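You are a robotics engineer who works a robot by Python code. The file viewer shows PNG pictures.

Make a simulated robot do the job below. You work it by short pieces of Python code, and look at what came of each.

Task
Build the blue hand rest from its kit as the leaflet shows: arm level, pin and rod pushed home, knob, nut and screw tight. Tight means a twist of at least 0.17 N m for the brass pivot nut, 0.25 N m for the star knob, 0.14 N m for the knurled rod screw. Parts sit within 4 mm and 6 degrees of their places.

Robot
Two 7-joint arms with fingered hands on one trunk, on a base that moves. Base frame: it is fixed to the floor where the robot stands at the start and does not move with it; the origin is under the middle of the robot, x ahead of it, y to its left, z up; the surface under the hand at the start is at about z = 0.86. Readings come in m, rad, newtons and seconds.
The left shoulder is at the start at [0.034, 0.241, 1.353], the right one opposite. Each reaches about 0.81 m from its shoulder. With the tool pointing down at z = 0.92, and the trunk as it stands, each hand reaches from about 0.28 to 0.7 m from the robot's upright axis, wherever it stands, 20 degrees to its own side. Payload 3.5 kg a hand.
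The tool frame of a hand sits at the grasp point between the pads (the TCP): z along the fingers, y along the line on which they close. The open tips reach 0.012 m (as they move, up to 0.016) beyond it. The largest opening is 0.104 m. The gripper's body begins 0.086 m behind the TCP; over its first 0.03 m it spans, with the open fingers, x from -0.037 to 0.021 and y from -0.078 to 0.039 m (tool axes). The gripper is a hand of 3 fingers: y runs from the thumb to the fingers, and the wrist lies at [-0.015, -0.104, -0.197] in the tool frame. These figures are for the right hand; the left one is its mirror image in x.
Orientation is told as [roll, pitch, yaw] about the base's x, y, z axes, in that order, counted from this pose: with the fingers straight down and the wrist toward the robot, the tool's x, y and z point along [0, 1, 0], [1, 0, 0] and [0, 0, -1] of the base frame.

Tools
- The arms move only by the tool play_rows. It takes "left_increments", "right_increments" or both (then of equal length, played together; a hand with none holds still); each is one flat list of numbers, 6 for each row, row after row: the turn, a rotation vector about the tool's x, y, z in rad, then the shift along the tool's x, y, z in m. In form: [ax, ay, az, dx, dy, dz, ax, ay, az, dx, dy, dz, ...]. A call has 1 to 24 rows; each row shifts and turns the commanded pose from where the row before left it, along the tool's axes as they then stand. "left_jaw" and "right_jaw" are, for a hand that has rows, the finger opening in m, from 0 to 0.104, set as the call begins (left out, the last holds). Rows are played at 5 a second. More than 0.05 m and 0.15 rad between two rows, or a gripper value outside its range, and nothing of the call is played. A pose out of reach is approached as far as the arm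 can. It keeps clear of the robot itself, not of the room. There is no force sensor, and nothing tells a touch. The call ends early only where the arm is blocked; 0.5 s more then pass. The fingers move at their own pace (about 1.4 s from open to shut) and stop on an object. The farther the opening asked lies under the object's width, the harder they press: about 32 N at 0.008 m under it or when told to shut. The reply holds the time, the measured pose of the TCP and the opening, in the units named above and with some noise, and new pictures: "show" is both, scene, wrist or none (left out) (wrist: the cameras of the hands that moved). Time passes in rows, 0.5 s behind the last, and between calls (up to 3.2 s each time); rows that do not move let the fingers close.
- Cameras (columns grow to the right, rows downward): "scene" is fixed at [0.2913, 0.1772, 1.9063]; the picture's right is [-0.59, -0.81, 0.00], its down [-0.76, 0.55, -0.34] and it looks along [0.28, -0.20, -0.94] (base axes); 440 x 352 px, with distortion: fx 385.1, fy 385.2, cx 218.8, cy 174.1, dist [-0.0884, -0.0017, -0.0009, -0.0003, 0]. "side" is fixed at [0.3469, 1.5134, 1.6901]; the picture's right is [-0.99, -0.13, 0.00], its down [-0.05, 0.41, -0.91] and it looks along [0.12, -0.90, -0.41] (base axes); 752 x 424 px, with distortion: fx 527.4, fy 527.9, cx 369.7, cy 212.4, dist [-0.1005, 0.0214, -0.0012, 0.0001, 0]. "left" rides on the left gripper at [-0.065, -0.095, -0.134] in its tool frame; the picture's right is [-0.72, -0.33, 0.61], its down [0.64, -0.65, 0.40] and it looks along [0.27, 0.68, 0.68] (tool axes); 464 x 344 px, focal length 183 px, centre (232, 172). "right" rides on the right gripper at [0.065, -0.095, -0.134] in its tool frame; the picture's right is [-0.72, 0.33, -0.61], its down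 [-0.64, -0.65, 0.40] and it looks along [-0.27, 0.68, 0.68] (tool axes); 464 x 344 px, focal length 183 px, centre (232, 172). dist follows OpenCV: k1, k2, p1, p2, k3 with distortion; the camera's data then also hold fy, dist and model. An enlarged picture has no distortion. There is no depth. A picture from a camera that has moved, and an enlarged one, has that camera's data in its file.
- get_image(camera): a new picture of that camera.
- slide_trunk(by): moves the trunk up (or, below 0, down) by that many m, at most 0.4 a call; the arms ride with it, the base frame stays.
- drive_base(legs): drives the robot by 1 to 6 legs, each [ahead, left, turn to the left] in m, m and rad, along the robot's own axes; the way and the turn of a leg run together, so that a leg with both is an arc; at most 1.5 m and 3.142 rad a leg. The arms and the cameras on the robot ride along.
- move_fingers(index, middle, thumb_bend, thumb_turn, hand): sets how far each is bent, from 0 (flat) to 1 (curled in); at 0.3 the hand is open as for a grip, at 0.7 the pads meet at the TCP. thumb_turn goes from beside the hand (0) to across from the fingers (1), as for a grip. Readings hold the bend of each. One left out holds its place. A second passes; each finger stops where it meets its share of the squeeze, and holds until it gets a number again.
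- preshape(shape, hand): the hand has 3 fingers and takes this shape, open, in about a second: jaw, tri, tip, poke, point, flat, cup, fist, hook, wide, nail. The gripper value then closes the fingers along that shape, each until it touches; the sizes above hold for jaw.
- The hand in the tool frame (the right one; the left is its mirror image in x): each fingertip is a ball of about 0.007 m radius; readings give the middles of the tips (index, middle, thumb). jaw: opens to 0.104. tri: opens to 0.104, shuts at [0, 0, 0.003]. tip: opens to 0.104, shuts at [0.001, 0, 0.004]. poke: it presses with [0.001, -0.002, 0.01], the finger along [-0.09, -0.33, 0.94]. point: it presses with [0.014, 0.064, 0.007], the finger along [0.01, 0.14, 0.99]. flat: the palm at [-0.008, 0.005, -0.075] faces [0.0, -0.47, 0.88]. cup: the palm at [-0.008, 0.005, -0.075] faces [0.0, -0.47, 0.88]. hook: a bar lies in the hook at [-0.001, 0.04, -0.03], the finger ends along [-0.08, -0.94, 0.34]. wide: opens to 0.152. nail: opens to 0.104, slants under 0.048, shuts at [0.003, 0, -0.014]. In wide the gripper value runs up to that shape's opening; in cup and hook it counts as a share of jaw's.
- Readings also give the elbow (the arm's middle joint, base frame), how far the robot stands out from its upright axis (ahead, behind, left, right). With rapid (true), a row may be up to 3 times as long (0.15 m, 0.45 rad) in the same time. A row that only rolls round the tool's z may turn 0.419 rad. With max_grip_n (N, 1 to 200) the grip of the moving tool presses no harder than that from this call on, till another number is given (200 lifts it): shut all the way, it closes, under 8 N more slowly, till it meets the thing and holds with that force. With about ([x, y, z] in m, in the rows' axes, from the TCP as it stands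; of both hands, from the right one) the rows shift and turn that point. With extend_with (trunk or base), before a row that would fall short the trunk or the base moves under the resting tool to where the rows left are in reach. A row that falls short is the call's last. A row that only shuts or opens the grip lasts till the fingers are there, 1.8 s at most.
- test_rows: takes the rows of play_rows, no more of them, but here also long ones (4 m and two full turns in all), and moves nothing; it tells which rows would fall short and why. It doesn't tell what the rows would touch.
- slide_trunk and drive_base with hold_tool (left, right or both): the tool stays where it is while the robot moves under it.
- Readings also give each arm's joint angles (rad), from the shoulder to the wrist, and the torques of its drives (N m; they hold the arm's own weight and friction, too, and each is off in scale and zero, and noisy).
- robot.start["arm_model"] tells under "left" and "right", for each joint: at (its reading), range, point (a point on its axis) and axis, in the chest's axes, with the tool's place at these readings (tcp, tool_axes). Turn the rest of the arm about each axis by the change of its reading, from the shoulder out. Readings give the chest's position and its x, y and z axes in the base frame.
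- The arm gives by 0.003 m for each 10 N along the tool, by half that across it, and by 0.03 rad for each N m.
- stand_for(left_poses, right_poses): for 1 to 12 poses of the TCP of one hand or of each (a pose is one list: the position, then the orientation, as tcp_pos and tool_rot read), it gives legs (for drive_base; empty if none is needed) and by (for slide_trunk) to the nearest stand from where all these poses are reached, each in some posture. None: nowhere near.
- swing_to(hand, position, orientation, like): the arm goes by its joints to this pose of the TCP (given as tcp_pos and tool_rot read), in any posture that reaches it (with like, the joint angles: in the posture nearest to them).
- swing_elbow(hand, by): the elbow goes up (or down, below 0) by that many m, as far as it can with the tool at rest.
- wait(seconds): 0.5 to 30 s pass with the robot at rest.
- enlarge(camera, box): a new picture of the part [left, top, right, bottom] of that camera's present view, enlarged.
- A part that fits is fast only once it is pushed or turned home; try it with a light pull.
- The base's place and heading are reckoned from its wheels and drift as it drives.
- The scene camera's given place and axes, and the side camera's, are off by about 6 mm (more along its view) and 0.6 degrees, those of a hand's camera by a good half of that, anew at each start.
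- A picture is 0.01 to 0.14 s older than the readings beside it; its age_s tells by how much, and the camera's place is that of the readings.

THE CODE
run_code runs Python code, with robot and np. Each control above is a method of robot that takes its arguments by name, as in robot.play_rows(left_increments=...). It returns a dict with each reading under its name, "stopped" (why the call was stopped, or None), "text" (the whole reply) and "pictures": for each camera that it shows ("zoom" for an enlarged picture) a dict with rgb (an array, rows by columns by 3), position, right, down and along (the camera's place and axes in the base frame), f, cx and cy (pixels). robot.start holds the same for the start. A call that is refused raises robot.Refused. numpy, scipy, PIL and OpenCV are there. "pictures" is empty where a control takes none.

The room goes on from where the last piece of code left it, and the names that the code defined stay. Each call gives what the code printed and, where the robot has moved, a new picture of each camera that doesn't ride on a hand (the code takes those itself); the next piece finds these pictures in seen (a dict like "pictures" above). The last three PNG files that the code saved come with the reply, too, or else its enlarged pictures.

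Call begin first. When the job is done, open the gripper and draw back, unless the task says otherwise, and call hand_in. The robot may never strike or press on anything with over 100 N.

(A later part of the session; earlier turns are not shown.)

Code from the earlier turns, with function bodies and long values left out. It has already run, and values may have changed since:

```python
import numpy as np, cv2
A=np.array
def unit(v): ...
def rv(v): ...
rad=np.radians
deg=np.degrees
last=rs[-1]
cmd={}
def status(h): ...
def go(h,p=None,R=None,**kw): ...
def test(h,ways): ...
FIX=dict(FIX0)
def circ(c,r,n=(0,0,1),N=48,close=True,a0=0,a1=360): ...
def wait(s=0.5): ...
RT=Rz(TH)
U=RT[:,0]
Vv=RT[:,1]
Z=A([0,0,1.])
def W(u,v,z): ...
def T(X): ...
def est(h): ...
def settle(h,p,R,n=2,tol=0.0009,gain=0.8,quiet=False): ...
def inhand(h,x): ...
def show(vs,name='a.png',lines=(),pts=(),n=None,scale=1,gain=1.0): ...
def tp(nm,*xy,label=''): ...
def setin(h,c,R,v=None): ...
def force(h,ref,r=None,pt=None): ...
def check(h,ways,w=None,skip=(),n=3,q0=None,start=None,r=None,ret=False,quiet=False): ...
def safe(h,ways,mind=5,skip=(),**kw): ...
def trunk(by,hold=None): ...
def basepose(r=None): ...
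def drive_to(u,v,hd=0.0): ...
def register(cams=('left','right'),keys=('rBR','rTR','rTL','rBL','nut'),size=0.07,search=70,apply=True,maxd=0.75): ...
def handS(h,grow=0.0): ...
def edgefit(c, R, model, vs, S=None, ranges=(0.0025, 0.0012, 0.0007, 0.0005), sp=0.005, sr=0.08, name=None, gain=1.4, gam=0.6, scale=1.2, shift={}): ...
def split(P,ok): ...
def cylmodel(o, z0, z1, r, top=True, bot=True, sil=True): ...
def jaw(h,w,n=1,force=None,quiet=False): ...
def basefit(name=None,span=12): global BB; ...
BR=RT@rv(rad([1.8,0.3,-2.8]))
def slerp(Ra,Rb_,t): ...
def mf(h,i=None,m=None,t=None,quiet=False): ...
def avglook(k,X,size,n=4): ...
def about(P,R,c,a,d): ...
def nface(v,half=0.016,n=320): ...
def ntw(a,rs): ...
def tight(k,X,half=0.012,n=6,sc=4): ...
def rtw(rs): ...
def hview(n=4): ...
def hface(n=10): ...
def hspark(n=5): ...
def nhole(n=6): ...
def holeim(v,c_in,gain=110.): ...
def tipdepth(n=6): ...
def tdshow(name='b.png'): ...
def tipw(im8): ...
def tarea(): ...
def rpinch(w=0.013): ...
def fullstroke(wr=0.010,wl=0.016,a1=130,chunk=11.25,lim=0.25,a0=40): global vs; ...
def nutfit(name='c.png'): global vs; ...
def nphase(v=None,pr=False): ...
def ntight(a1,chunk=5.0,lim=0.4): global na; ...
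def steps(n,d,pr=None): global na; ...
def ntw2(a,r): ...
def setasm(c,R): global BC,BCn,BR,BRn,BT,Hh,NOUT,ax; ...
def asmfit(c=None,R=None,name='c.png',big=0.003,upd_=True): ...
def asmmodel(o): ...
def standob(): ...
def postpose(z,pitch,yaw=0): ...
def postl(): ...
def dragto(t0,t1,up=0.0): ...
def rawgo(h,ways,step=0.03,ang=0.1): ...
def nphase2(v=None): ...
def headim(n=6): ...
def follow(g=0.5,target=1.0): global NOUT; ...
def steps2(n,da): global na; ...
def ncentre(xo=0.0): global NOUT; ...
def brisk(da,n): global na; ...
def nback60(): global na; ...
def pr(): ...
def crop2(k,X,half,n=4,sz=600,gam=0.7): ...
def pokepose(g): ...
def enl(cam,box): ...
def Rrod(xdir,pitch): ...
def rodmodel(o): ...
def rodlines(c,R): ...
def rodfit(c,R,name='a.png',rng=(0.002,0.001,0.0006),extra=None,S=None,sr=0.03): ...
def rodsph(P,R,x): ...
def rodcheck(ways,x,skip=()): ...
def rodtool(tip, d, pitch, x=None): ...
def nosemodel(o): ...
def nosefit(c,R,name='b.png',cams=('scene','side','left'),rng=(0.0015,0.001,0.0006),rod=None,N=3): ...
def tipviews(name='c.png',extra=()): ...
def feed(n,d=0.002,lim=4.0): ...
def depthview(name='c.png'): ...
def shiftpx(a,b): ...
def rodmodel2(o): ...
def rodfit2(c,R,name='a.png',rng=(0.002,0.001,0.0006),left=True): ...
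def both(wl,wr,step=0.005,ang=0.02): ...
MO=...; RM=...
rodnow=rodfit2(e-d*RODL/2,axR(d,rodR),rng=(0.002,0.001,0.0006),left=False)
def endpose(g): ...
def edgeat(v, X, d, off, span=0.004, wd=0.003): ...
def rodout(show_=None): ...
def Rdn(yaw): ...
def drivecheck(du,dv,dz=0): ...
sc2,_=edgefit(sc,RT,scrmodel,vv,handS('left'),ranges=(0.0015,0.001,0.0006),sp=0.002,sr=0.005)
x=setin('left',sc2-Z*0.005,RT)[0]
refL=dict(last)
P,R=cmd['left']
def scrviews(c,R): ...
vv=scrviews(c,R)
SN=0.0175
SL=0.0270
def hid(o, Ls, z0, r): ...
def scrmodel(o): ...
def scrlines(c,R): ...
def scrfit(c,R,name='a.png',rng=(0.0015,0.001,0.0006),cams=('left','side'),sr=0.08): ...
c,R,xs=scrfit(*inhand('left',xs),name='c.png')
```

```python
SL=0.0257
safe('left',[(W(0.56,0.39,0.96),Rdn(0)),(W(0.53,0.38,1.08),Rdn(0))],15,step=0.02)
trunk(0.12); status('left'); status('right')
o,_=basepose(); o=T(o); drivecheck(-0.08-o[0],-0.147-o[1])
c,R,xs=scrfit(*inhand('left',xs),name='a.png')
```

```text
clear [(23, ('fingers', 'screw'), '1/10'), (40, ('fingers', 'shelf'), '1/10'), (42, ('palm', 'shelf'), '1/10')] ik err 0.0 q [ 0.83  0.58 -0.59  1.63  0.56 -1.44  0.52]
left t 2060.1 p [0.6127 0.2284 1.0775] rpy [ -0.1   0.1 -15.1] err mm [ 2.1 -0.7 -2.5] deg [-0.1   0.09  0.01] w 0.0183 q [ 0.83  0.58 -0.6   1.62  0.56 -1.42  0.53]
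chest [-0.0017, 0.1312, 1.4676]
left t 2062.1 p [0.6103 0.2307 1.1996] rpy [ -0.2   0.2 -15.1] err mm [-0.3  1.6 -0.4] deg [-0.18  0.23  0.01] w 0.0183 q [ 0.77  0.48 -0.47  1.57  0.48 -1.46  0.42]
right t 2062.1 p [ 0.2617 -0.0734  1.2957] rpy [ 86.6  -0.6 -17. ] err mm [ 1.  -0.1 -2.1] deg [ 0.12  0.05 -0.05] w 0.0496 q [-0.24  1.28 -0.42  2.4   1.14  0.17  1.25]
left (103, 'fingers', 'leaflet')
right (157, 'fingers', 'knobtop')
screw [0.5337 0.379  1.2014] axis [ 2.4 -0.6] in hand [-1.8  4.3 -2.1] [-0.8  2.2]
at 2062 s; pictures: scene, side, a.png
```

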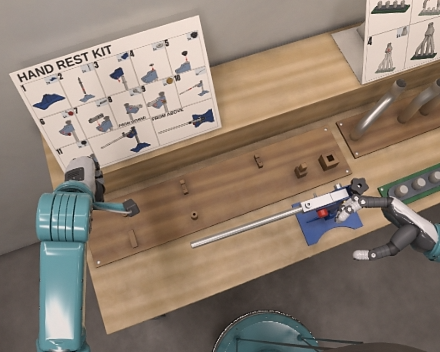

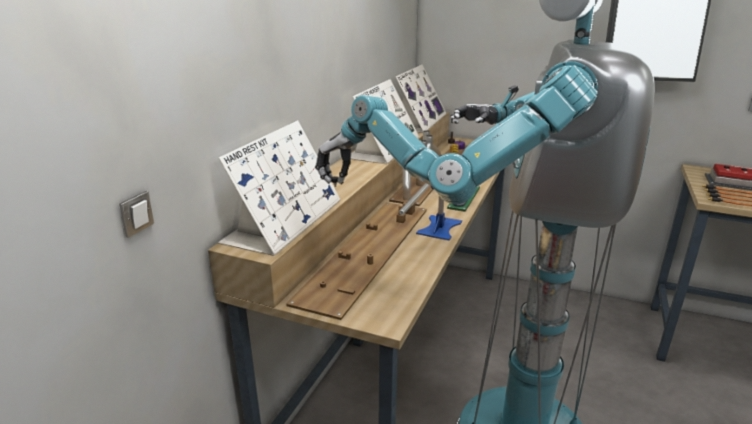

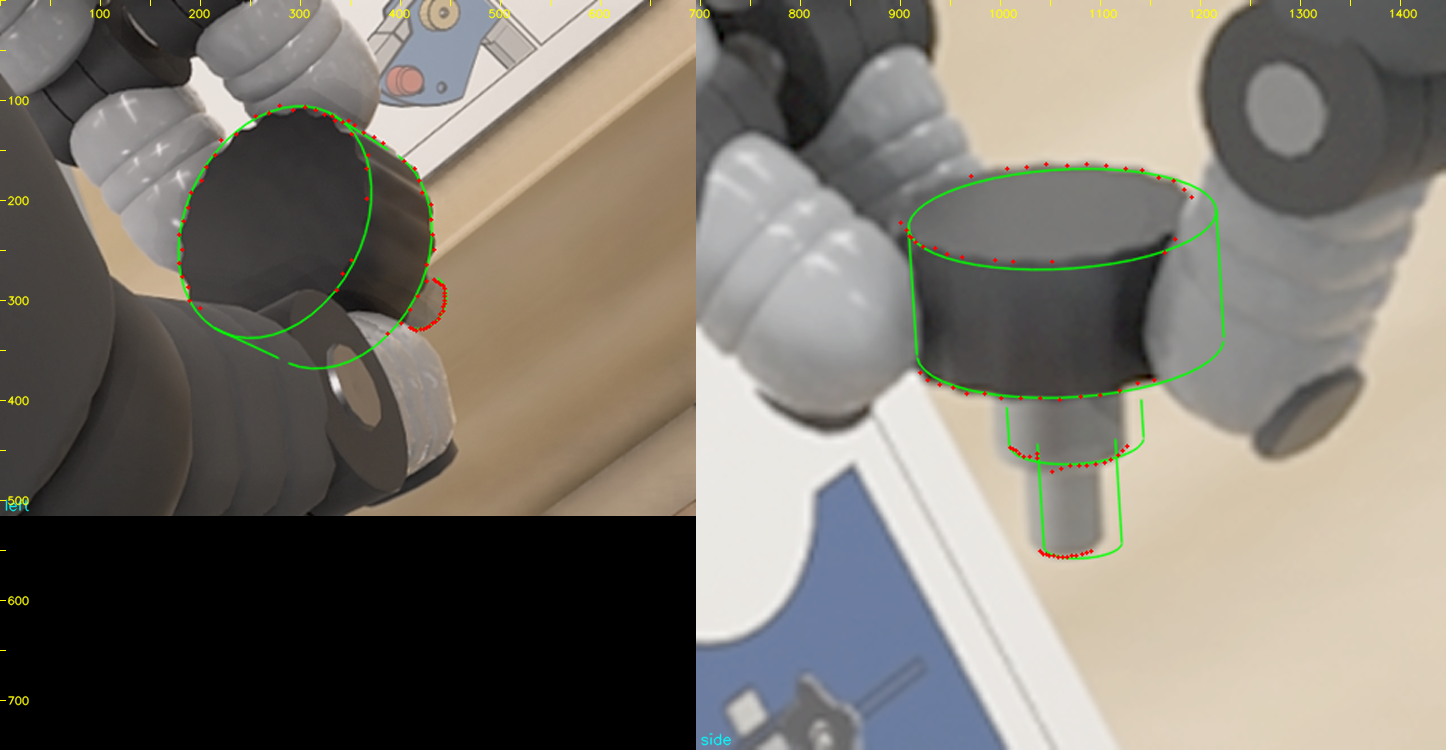

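```python
drive_to(-0.078,-0.147); status('left'); status('right')
ob=register(keys=('rBR','rTR','rTL','rBL'))
c,R,_=scrfit(*inhand('left',xs),name='a.png',rng=(0.002,0.001,0.0006))
```

```text
left cmd re-synced by mm [-5.3  5.5 -0.6] deg [0. 0. 0.] from reading mm [ 0.6  0.5 -1.1]
right cmd re-synced by mm [-4.7  3.6  0. ] deg [0. 0. 0.] from reading mm [-0.4 -0.5  0.2]
base at [-0.071 -0.146  0.   ] 0.1
left t 2064.6 p [ 0.509  -0.0232  1.2002] rpy [  0.    0.  -14.9] err mm [-0.8 -0.4  0.8] deg [-0.    0.    0.24] w 0.0183 q [ 0.77  0.48 -0.47  1.57  0.48 -1.46  0.42]
right t 2064.6 p [ 0.1605 -0.3256  1.2977] rpy [ 86.6  -0.5 -16.8] err mm [ 0.5  0.8 -0.1] deg [0.14 0.11 0.18] w 0.0496 q [-0.24  1.28 -0.42  2.4   1.15  0.17  1.25]
register mm [0.1 1.5] deg -0.01 [('left', 'rTR', np.float64(0.5)), ('left', 'rTL', np.float64(0.2)), ('left', 'rBL', np.float64(0.3))]
screw [0.5021 0.1107 1.2022] axis [ 2.5 -0.3] in hand [-0.8  4.2 -1.8] [-0.3  2.5]
at 2065 s; pictures: scene, side, a.png
```

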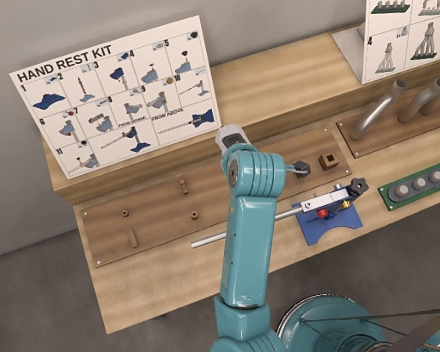

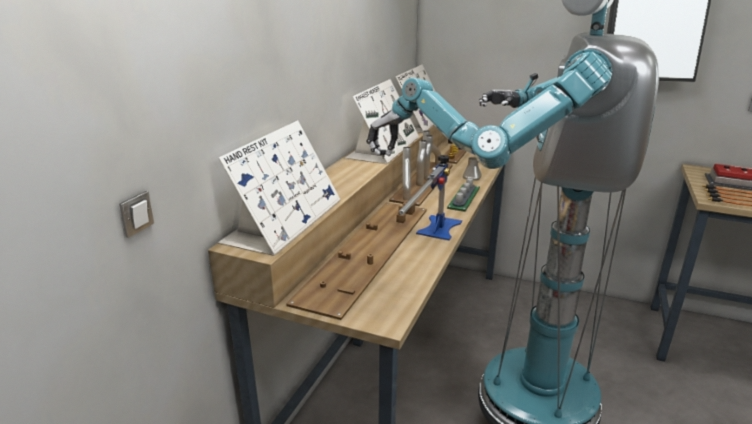

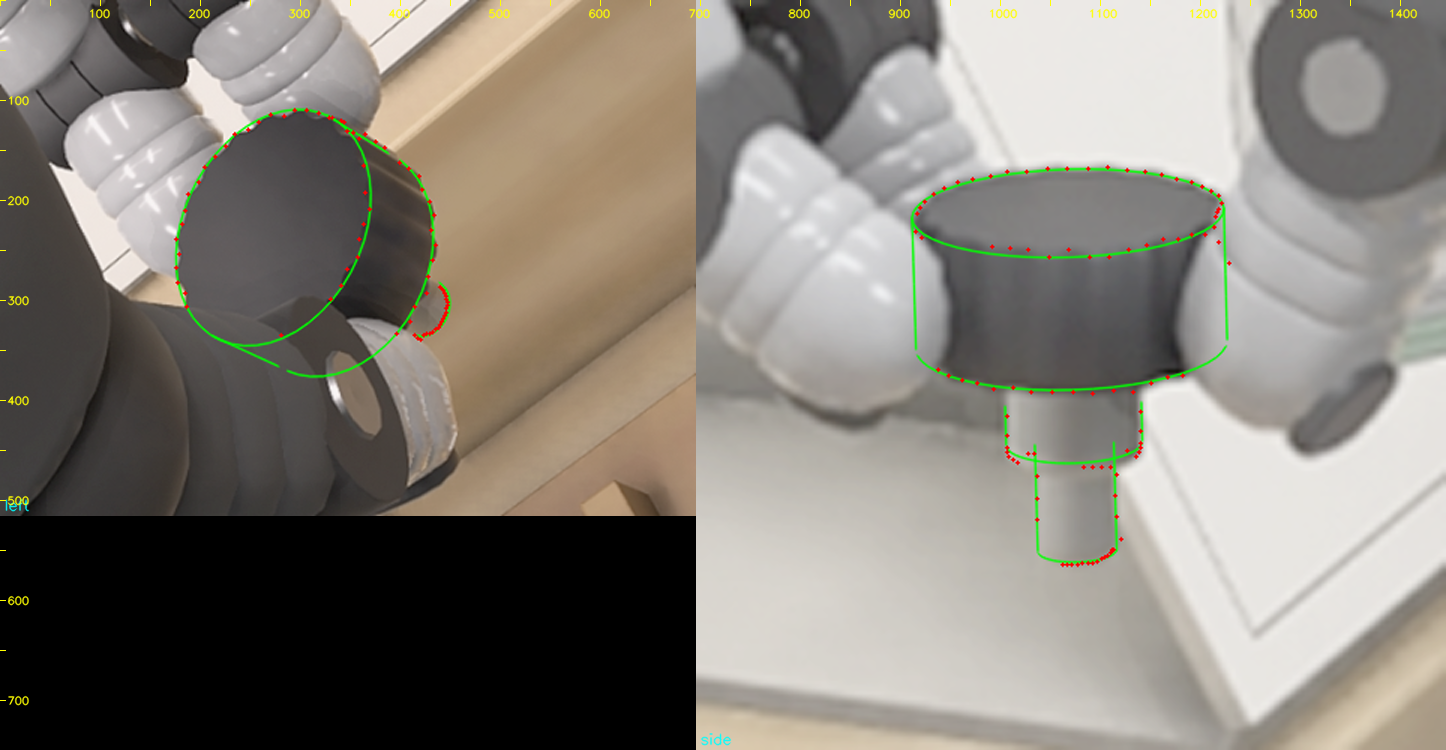

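```python
xs=_
asmfit(big=0.002); basefit(span=2); standob()
Pq,Rq=postpose(0.99,15); P,R=cmd['right']
ways=[(W(0.32,-0.27,1.15),slerp(R,Rq,0.6)),(Pq-Rq[:,2]*0.09+Z*0.02,Rq),(Pq-Rq[:,2]*0.035,Rq)]
print(test('right',ways+[(Pq,Rq)])); check('right',ways); check('right',ways+[(Pq,Rq)],skip=('post',))
```

```text
BC [ 0.3736 -0.1402  1.0966] rot [ 1.02 -0.65 -3.14]
base [ 0.3746 -0.1425  0.8563] turn -1.87
every row is in reach
right fingertips at the last pose, as now bent (base frame): [[0.358, -0.243, 0.996], [0.357, -0.247, 0.979], [0.295, -0.225, 0.989]]
clear [(23, ('fingers', 'brk'), '20/20'), (24, ('fingers', 'post'), '20/20'), (68, ('fingers', 'nose'), '20/20')] ik err 0.0 q [ 0.5   0.44 -1.31  1.02  0.54  0.5   1.61]
clear [(18, ('fingers', 'brk'), '21/22'), (38, ('fingers', 'nose'), '22/22'), (58, ('palm', 'brk'), '22/22')] ik err 0.0 q [ 0.5   0.34 -1.31  0.93  0.54  0.5   1.58]
at 2065 s; pictures: scene, side, c.png
```

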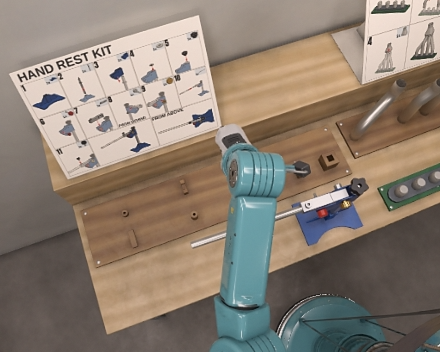

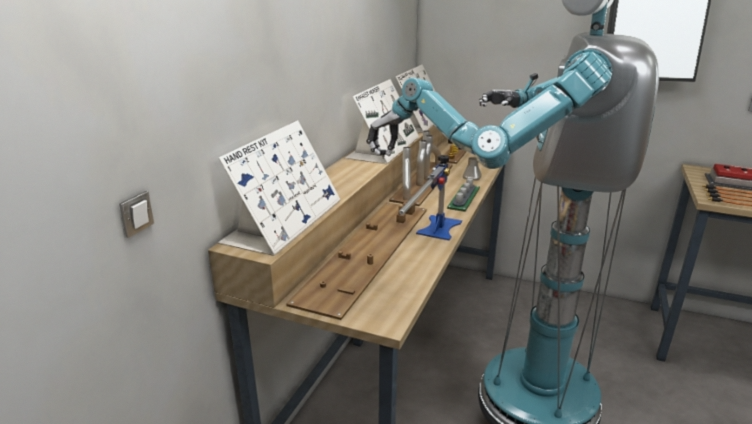

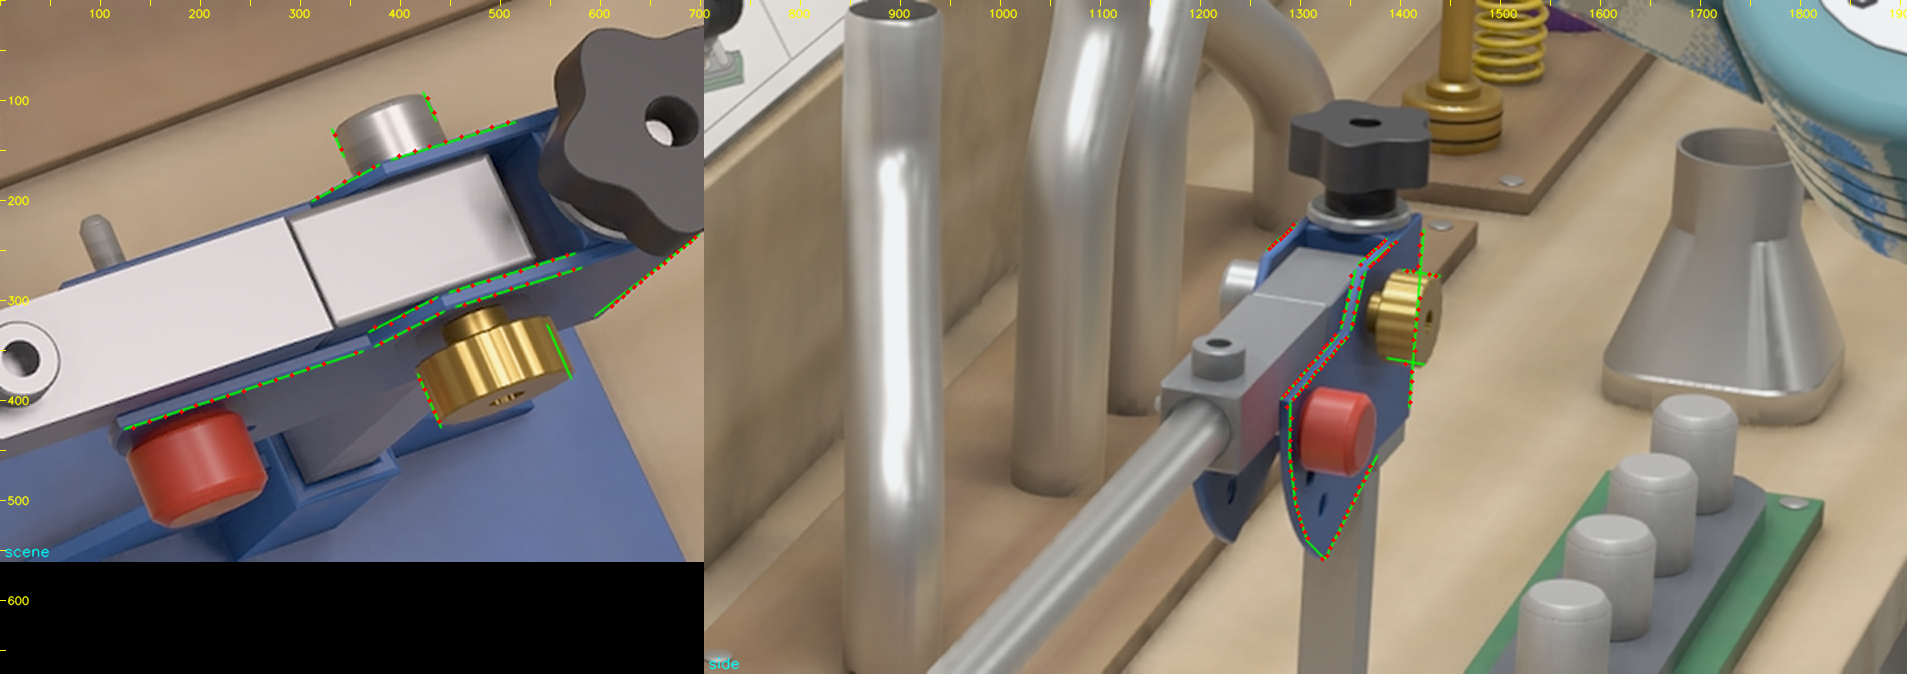

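```python
safe('right',ways,12); settle('right',*ways[-1])
go('right',cmd['right'][0]+Rq[:,2]*0.035,step=0.01,quiet=True); settle('right',Pq,Rq)
jaw('right',0.03); refR=dict(last)
X=Pq+Rq[:,2]*0.003
Lp=[A([X+BR@A([sx*0.007,sy*0.007,z]) for z in (-0.03,0.03)]) for sx in (-1,1) for sy in (-1,1)]
show({'right':avglook('right',X,0.06,2),'side':crop2('side',X,0.035,2,500),'scene':crop2('scene',X,0.035,2,500)},'a.png',lines=Lp,scale=1.2)
```

```text
clear [(23, ('fingers', 'brk'), '20/20'), (24, ('fingers', 'post'), '20/20'), (68, ('fingers', 'nose'), '20/20')] ik err 0.0 q [ 0.5   0.44 -1.31  1.02  0.54  0.5   1.61]
right t 2067.9 p [ 0.3167 -0.2683  0.9978] rpy [ 76.3  -0.7 -18. ] err mm [ 3.9  0.4 -1.4] deg [ 0.17 -0.19  0.18] w 0.0496 q [ 0.51  0.42 -1.32  0.98  0.52  0.52  1.63]
right at [ 0.3708 -0.1782  0.9997] off mm [-1.1 -0.1  0.5] deg [-0.09  0.25  0.1 ] q [ 0.5   0.45 -1.31  1.03  0.53  0.49  1.62]
right at [ 0.374  -0.1444  0.9909] off mm [ 0.2 -0.2  0.2] deg [-0.   -0.19 -0.22] q [ 0.5   0.33 -1.3   0.92  0.52  0.5   1.59]
right jaw w 0.0307 tips [[5.9, 20.4, 3.4], [-11.1, 20.6, 3.0], [0.2, -21.0, 1.3]] [0.6, 0.6, 0.58, 1.0]
at 2073 s; pictures: scene, side, a.png
```

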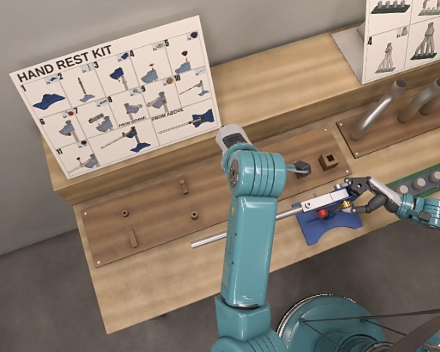

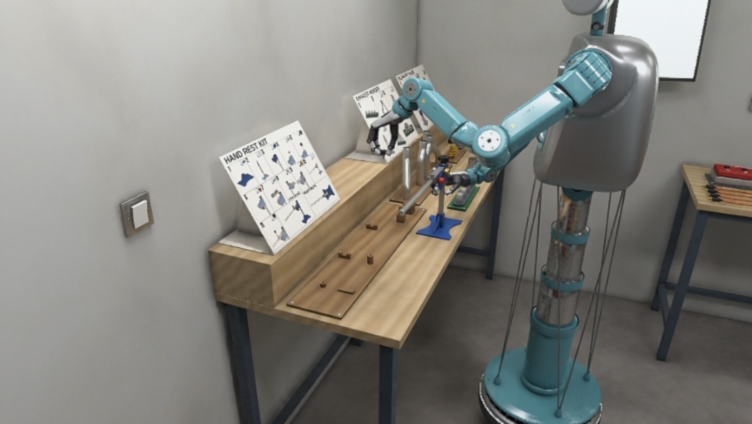

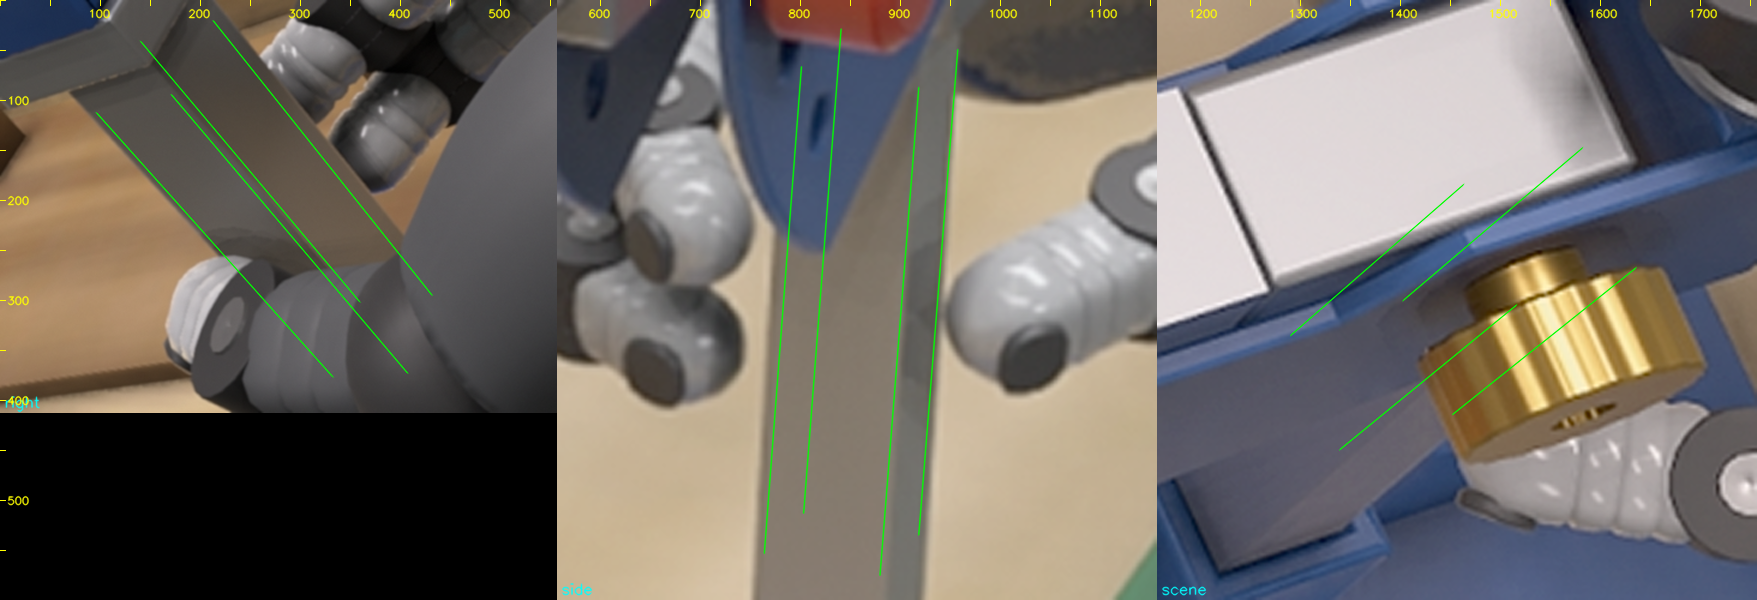

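```python
jaw('right',0.019); print(force('right',refR)); jaw('right',0.015); print(force('right',refR)); jaw('right',0.009); print(force('right',refR))
print('rod out',rodout())
MO,RM=nosefit(MO,RM,cams=('scene','side'),rng=(0.0015,0.001,0.0006),rod=rodnow)
BO=MO+RM@A([0,-0.0136,0.0185]); print('boss',T(BO))
aS=unit(Z+Vv*0.02)
def scrtool(tip,a,yaw,x=None):
    x=xs if x is None else x
    Rn=Rdn(yaw); b=Rn@x[1][:,2]; w=np.cross(b,a); Rn=rv(w)@Rn
    return tip+a*SL-Rn@x[0],Rn
Pg,Rg=scrtool(BO+aS*0.015,aS,0)
ways=[(Pg+Z*0.04,Rg),(Pg,Rg)]
print(test('left',ways)); check('left',ways)
```

```text
right jaw w 0.0183 tips [[6.0, 15.1, 3.4], [-11.0, 15.5, 4.0], [0.8, -15.7, 2.9]] [0.63, 0.63, 0.63, 1.0]
right cmd off record by mm [-0.9  0.3 -0.4] deg [0.02 0.08 0.13]
[ 0.1387 -0.2871  0.1959]
right jaw w 0.0162 tips [[5.8, 13.6, 3.2], [-10.3, 13.4, 3.6], [-0.1, -13.9, 2.2]] [0.66, 0.65, 0.64, 1.0]
[0.1974 0.0642 0.2238]
right jaw w 0.0135 tips [[6.4, 13.3, 2.4], [-10.0, 13.8, 3.4], [0.6, -11.1, 1.4]] [0.67, 0.66, 0.65, 1.0]
[ 0.0468 -1.0688  0.2597]
rod out (np.float64(-0.5), np.float64(0.35), np.float64(-0.85))
mouth [ 0.3807 -0.0118  1.0791] dir [ 0.0492  0.9981 -0.037 ] up [0.003 0.037 0.999]
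boss [ 0.38   -0.0247  1.0981]
every row is in reach
left fingertips at the last pose, as now bent (base frame): [[0.375, -0.136, 1.134], [0.379, -0.119, 1.134], [0.347, -0.119, 1.134]]
clear [(25, ('fingers', 'armover'), '12/12'), (32, ('fingers', 'armtop'), '12/12'), (39, ('fingers', 'rodon'), '12/12')] ik err 0.0 q [ 0.46  0.37 -0.7   2.02  0.13 -1.58  0.79]
at 2075 s; pictures: scene, side, b.png
```

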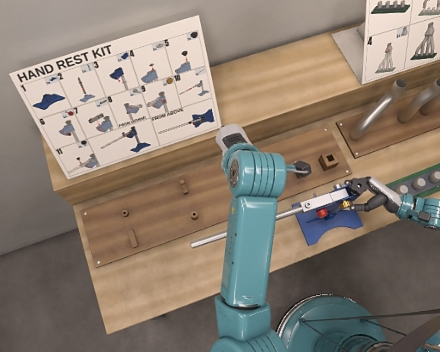

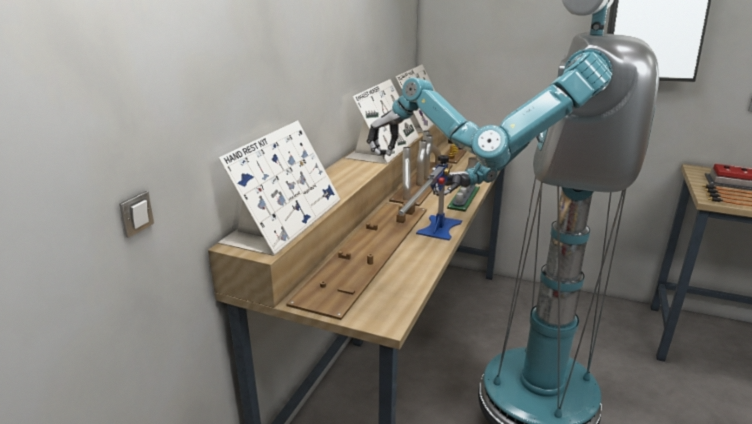

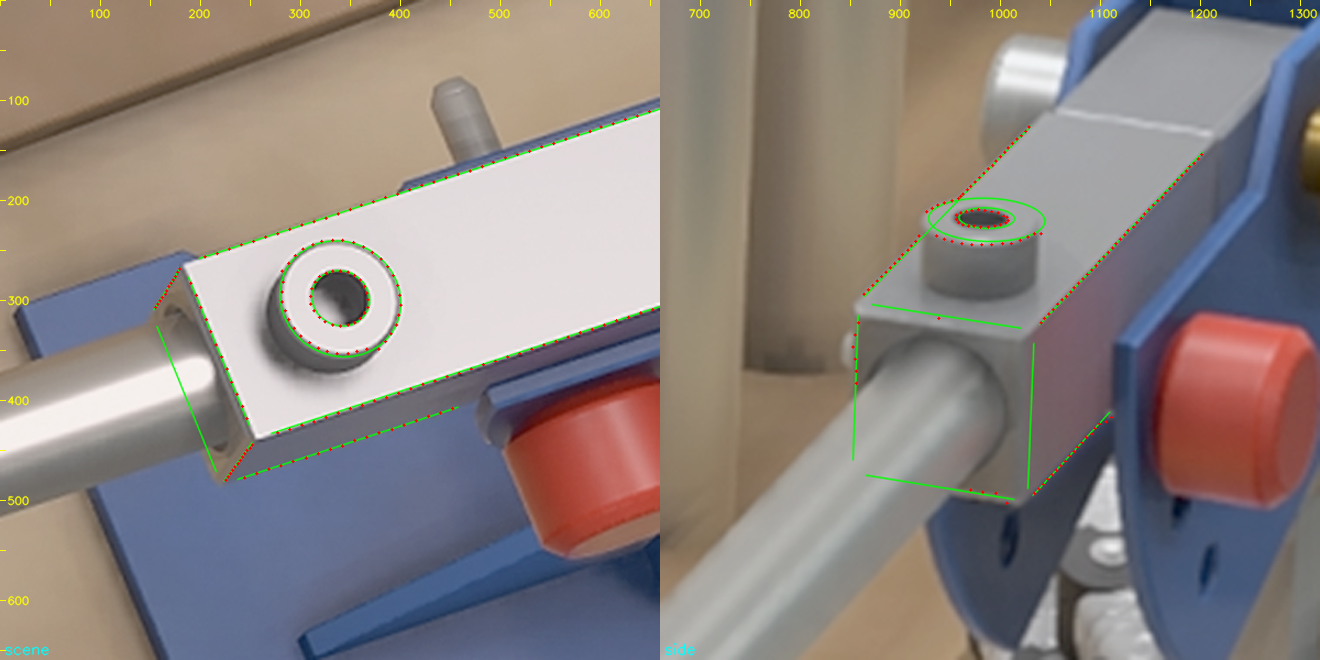

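```python
ROUT0=rodout(); print('rod ref',ROUT0); MOref=MO.copy(); RMref=RM.copy()
safe('left',ways,15,step=0.02); settle('left',Pg,Rg)
Pg,Rg=scrtool(BO+aS*0.004,aS,0); go('left',cmd['left'][0]-aS*0.011,step=0.004,quiet=True); settle('left',Pg,Rg)
def tiphole(name='a.png'):
    c,R=inhand('left',xs); tip=c-R[:,2]*SL
    vv={'left':avglook('left',BO+Z*0.005,0.035,3),'side':crop2('side',BO+Z*0.008,0.022,4,600)}
    show(vv,name,lines=[circ(BO,0.0033,aS,24),circ(BO,0.007,aS,36),circ(tip,0.0029,R[:,2],24)],scale=1.6); return vv
vv=tiphole()
```

```text
rod ref (np.float64(-0.5), np.float64(-0.1), np.float64(-0.4))
clear [(25, ('fingers', 'armover'), '12/12'), (32, ('fingers', 'armtop'), '12/12'), (39, ('fingers', 'rodon'), '12/12')] ik err 0.0 q [ 0.46  0.37 -0.7   2.02  0.13 -1.58  0.79]
left t 2078.4 p [ 0.3583 -0.1223  1.1359] rpy [ -1.1  -2.2 -14.8] err mm [ 1.4 -2.2 -0.9] deg [0.41 0.16 0.22] w 0.0183 q [ 0.46  0.36 -0.7   2.01  0.12 -1.58  0.78]
left at [ 0.3757 -0.0221  1.1374] off mm [-0.2  1.1  0.6] deg [-0.26 -0.08  0.15] q [ 0.44  0.37 -0.69  2.02  0.12 -1.58  0.78]
left at [ 0.3762 -0.0227  1.1256] off mm [ 0.3  0.7 -0.2] deg [0.27 0.19 0.18] q [ 0.43  0.36 -0.7   2.    0.11 -1.55  0.78]
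at 2082 s; pictures: scene, side, a.png
```

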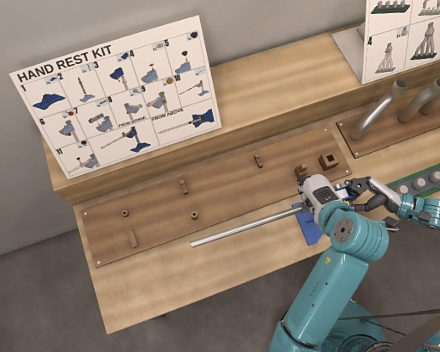

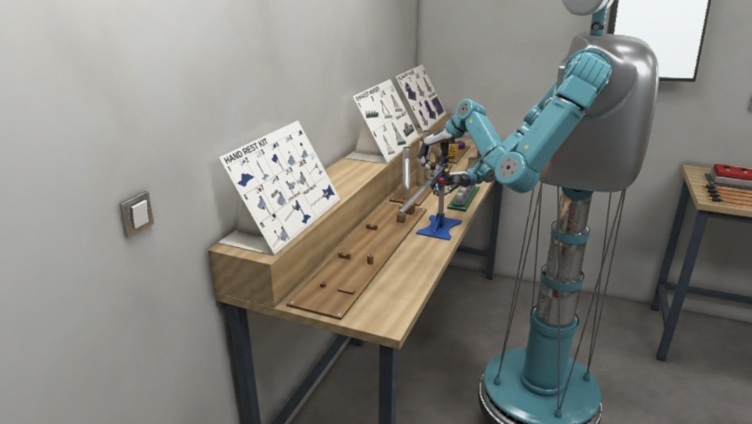

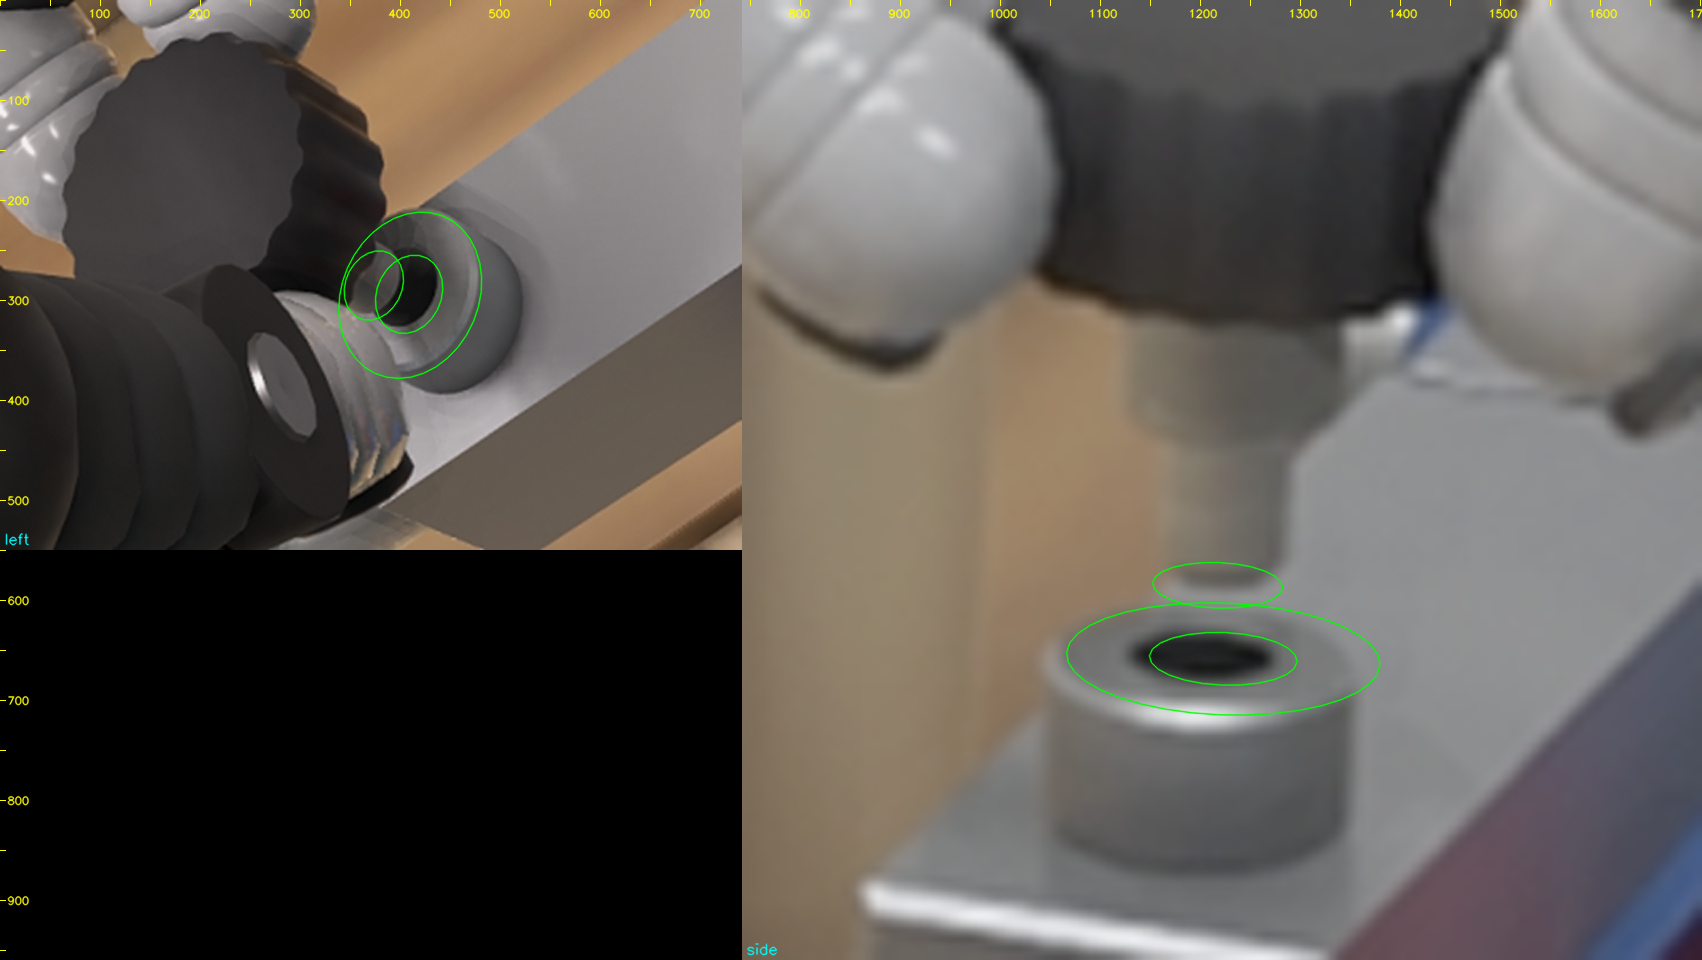

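```python
Hh_=tp('a',(403,288),(1201,656)); Tt_=tp('a',(372,283),(1224,572))
print(Hh_,Tt_)
```

```text
 [ 0.3809 -0.0245  1.0981] [0.11, 0.11]
 [ 0.38   -0.024   1.1025] [0.02, 0.02]
[ 0.3614 -0.1227  1.0981] [ 0.3607 -0.1219  1.1025]
at 2082 s; pictures: none, as the robot has not moved
```

```python
BO=Hh_.copy(); c,R=inhand('left',xs); xs=setin('left',Tt_+R[:,2]*SL,R)
P,R=cmd['left']; go('left',P+W(0.0009,-0.0005,-0.0033),step=0.002,quiet=True)
vv=tiphole()
```

```text
at 2082 s; pictures: scene, side, a.png
```

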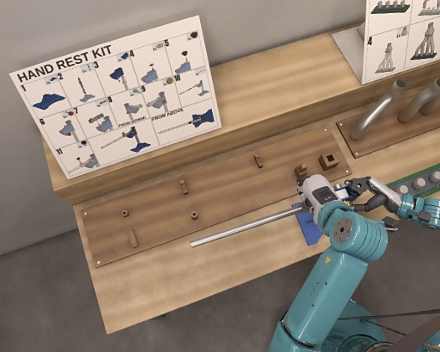

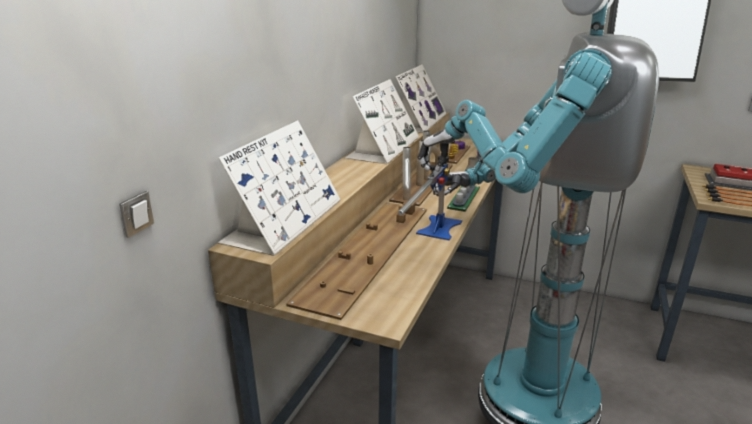

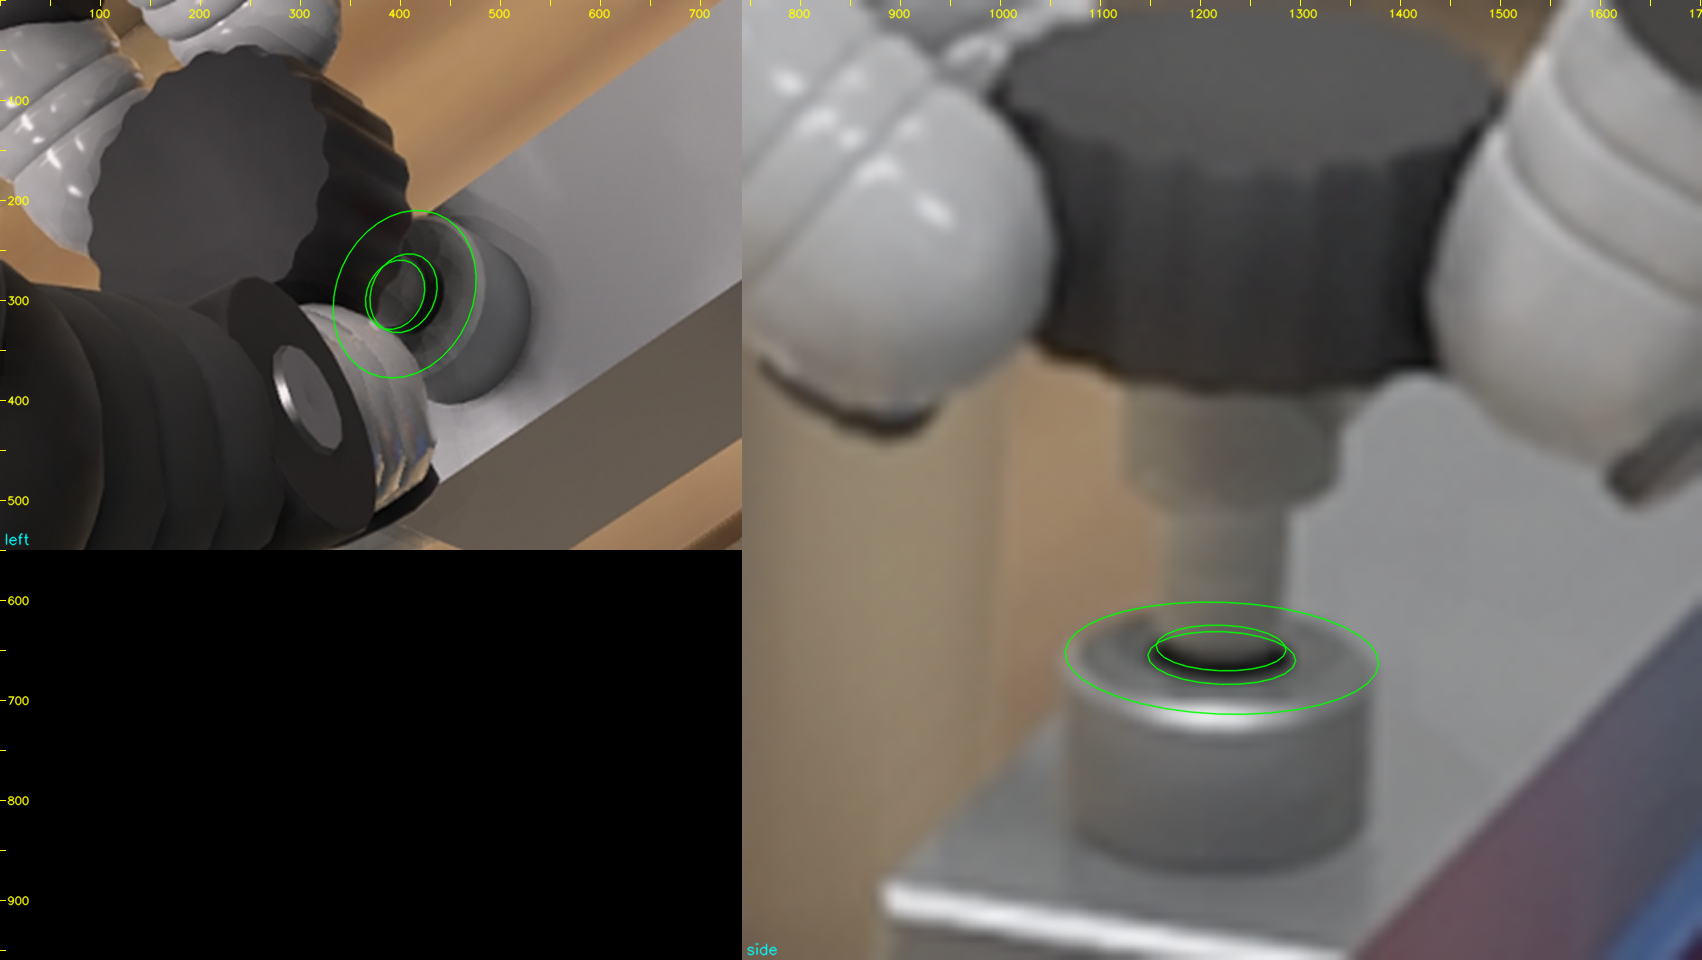

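```python
def sideprof():
    return crop2('side',BO+Z*0.008,0.022,3,600)
def shiftreg(a,b,boxp):
    x0,y0,x1,y1=boxp; g=lambda v: cv2.GaussianBlur(v['rgb'].astype(np.float32).mean(2),(0,0),2)
    r=cv2.matchTemplate(g(b),g(a)[y0:y1,x0:x1],cv2.TM_CCOEFF_NORMED); iy,ix=np.unravel_index(r.argmax(),r.shape)
    return A([ix-x0,iy-y0])/13.64,r.max()
s0=sideprof(); refL=dict(last); refR=dict(last); P0=est('left')[0]
P,R=cmd['left']; cmd_=P+W(0,-0.0003,0); go('left',cmd_,quiet=True)
for i in range(7):
    P,R=cmd['left']; go('left',P-aS*0.001,quiet=True); s1=sideprof()
    hb=shiftreg(s0,s1,(190,20,420,220))[0]; bb=shiftreg(s0,s1,(80,440,480,590))[0]
    f=force('left',refL); print(i,'hand dz',((est('left')[0]-P0)[2]*1000).round(1),'head',hb.round(2),'boss',bb.round(2),'FL',f.round(1),'FR',force('right',refR).round(1))
    if bb[1]>0.45 or f[2]<-3: break
vv=tiphole()
```

```text
0 hand dz -0.2 head [ 0.73 -0.44] boss [0. 0.] FL [-0.6  0.1  0.2] FR [-0.1  0.1  0. ]
1 hand dz -0.4 head [0.66 0.88] boss [0. 0.] FL [ 0.4  0.  -0.8] FR [ 0.3  0.3 -0.1]
2 hand dz -1.6 head [0.  2.2] boss [0.07 0.  ] FL [-0.2  0.2 -0.1] FR [ 0.2  0.2 -0.4]
3 hand dz -3.3 head [-0.88  3.89] boss [-0.51 -0.37] FL [ 0.6 -0.1  1. ] FR [ 0.   0.2 -0.5]
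4 hand dz -3.2 head [-0.95  3.96] boss [-0.51 -0.29] FL [ 1.2 -0.3 -0.3] FR [ 0.   0.2 -0.5]
5 hand dz -3.8 head [-1.1   4.18] boss [-0.73 -0.15] FL [ 0.3 -0.2 -1.5] FR [-0.   0.5 -0.5]
6 hand dz -4.9 head [0.66 4.18] boss [ 1.32 -0.07] FL [-1.7 -1.3 -0.9] FR [ 0.5 -0.  -0.5]
at 2086 s; pictures: scene, side, a.png
```

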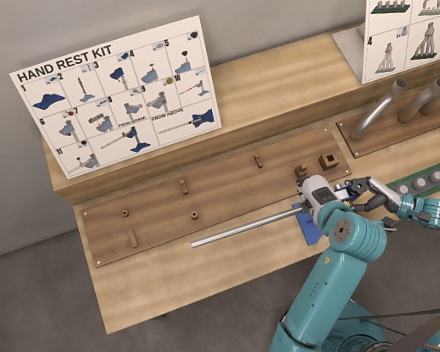

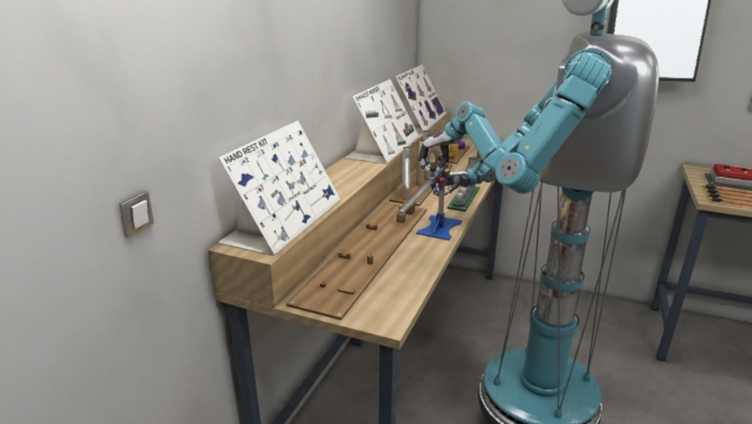

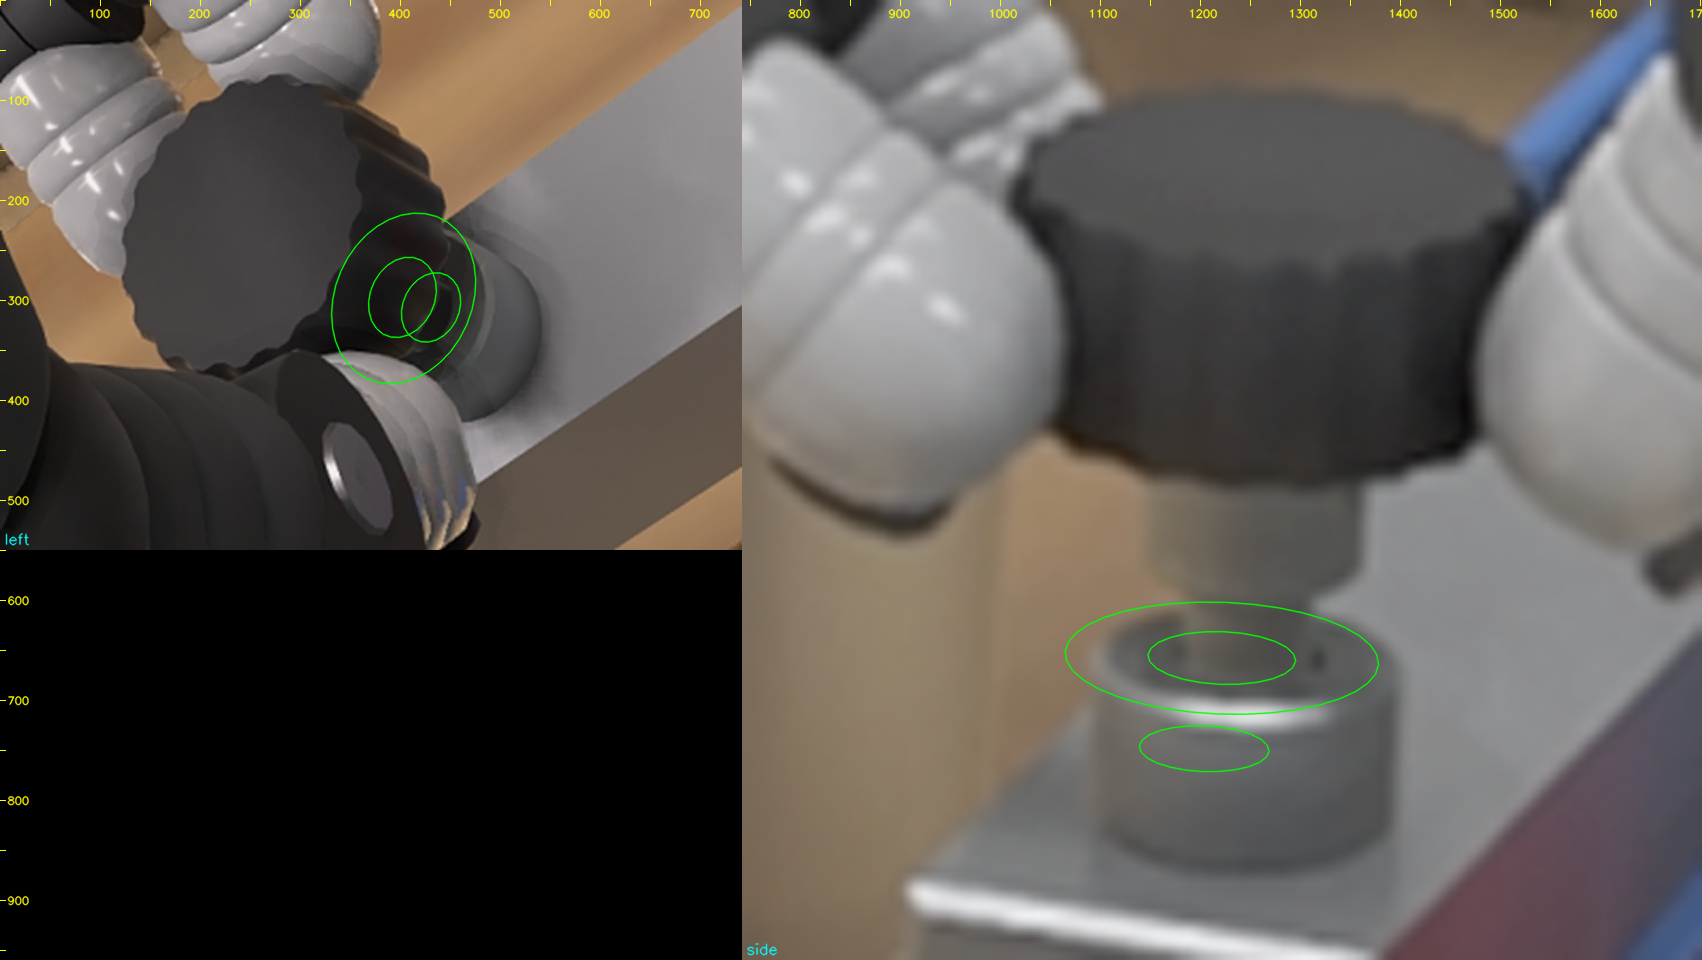

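```python
P,R=cmd['left']; cS=P+R@xs[0]
def arcways(P,R,c,a,total,n,dz=0.0): 
    out=[]
    for i in range(1,n+1):
        p,r=about(P,R,c,a,total*i/n); out.append((p-a*dz*i/n,r))
    return out
ways=arcways(P,R,cS,aS,-130,13,0.0004)
print(test('left',ways)); check('left',ways,skip=('armover','armtop'),n=5)
for i in (3,6,9,12): check('left',ways[:i+1],skip=('armover','armtop'),n=2)
```

```text
every row is in reach
left fingertips at the last pose, as now bent (base frame): [[0.35, -0.125, 1.114], [0.362, -0.138, 1.114], [0.383, -0.114, 1.113]]
clear [(16, ('fingers', 'rodon'), '11/26'), (19, ('fingers', 'nose'), '20/26'), (28, ('fingers', 'pinhead'), '17/26'), (37, ('fingers', 'pintip'), '19/26'), (136, ('arm', 'other arm'), '22/26')] ik err 0.0 q [ 1.03  0.29 -0.95  0.91  1.59 -1.71 -1.77]
clear [(17, ('fingers', 'rodon'), '7/8'), (20, ('fingers', 'nose'), '3/8')] ik err 0.0 q [ 0.53  0.59 -0.72  1.87  0.75 -1.14  0.1 ]
clear [(16, ('fingers', 'rodon'), '11/14'), (20, ('fingers', 'nose'), '3/14')] ik err 0.0 q [ 0.69  0.61 -0.79  1.63  1.27 -1.14 -0.6 ]
clear [(16, ('fingers', 'rodon'), '11/20'), (19, ('fingers', 'nose'), '20/20')] ik err 0.0 q [ 0.85  0.48 -0.85  1.3   1.53 -1.41 -1.23]
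clear [(16, ('fingers', 'rodon'), '11/26'), (19, ('fingers', 'nose'), '20/26')] ik err 0.0 q [ 1.03  0.29 -0.95  0.91  1.59 -1.71 -1.77]
at 2086 s; pictures: scene, side
```

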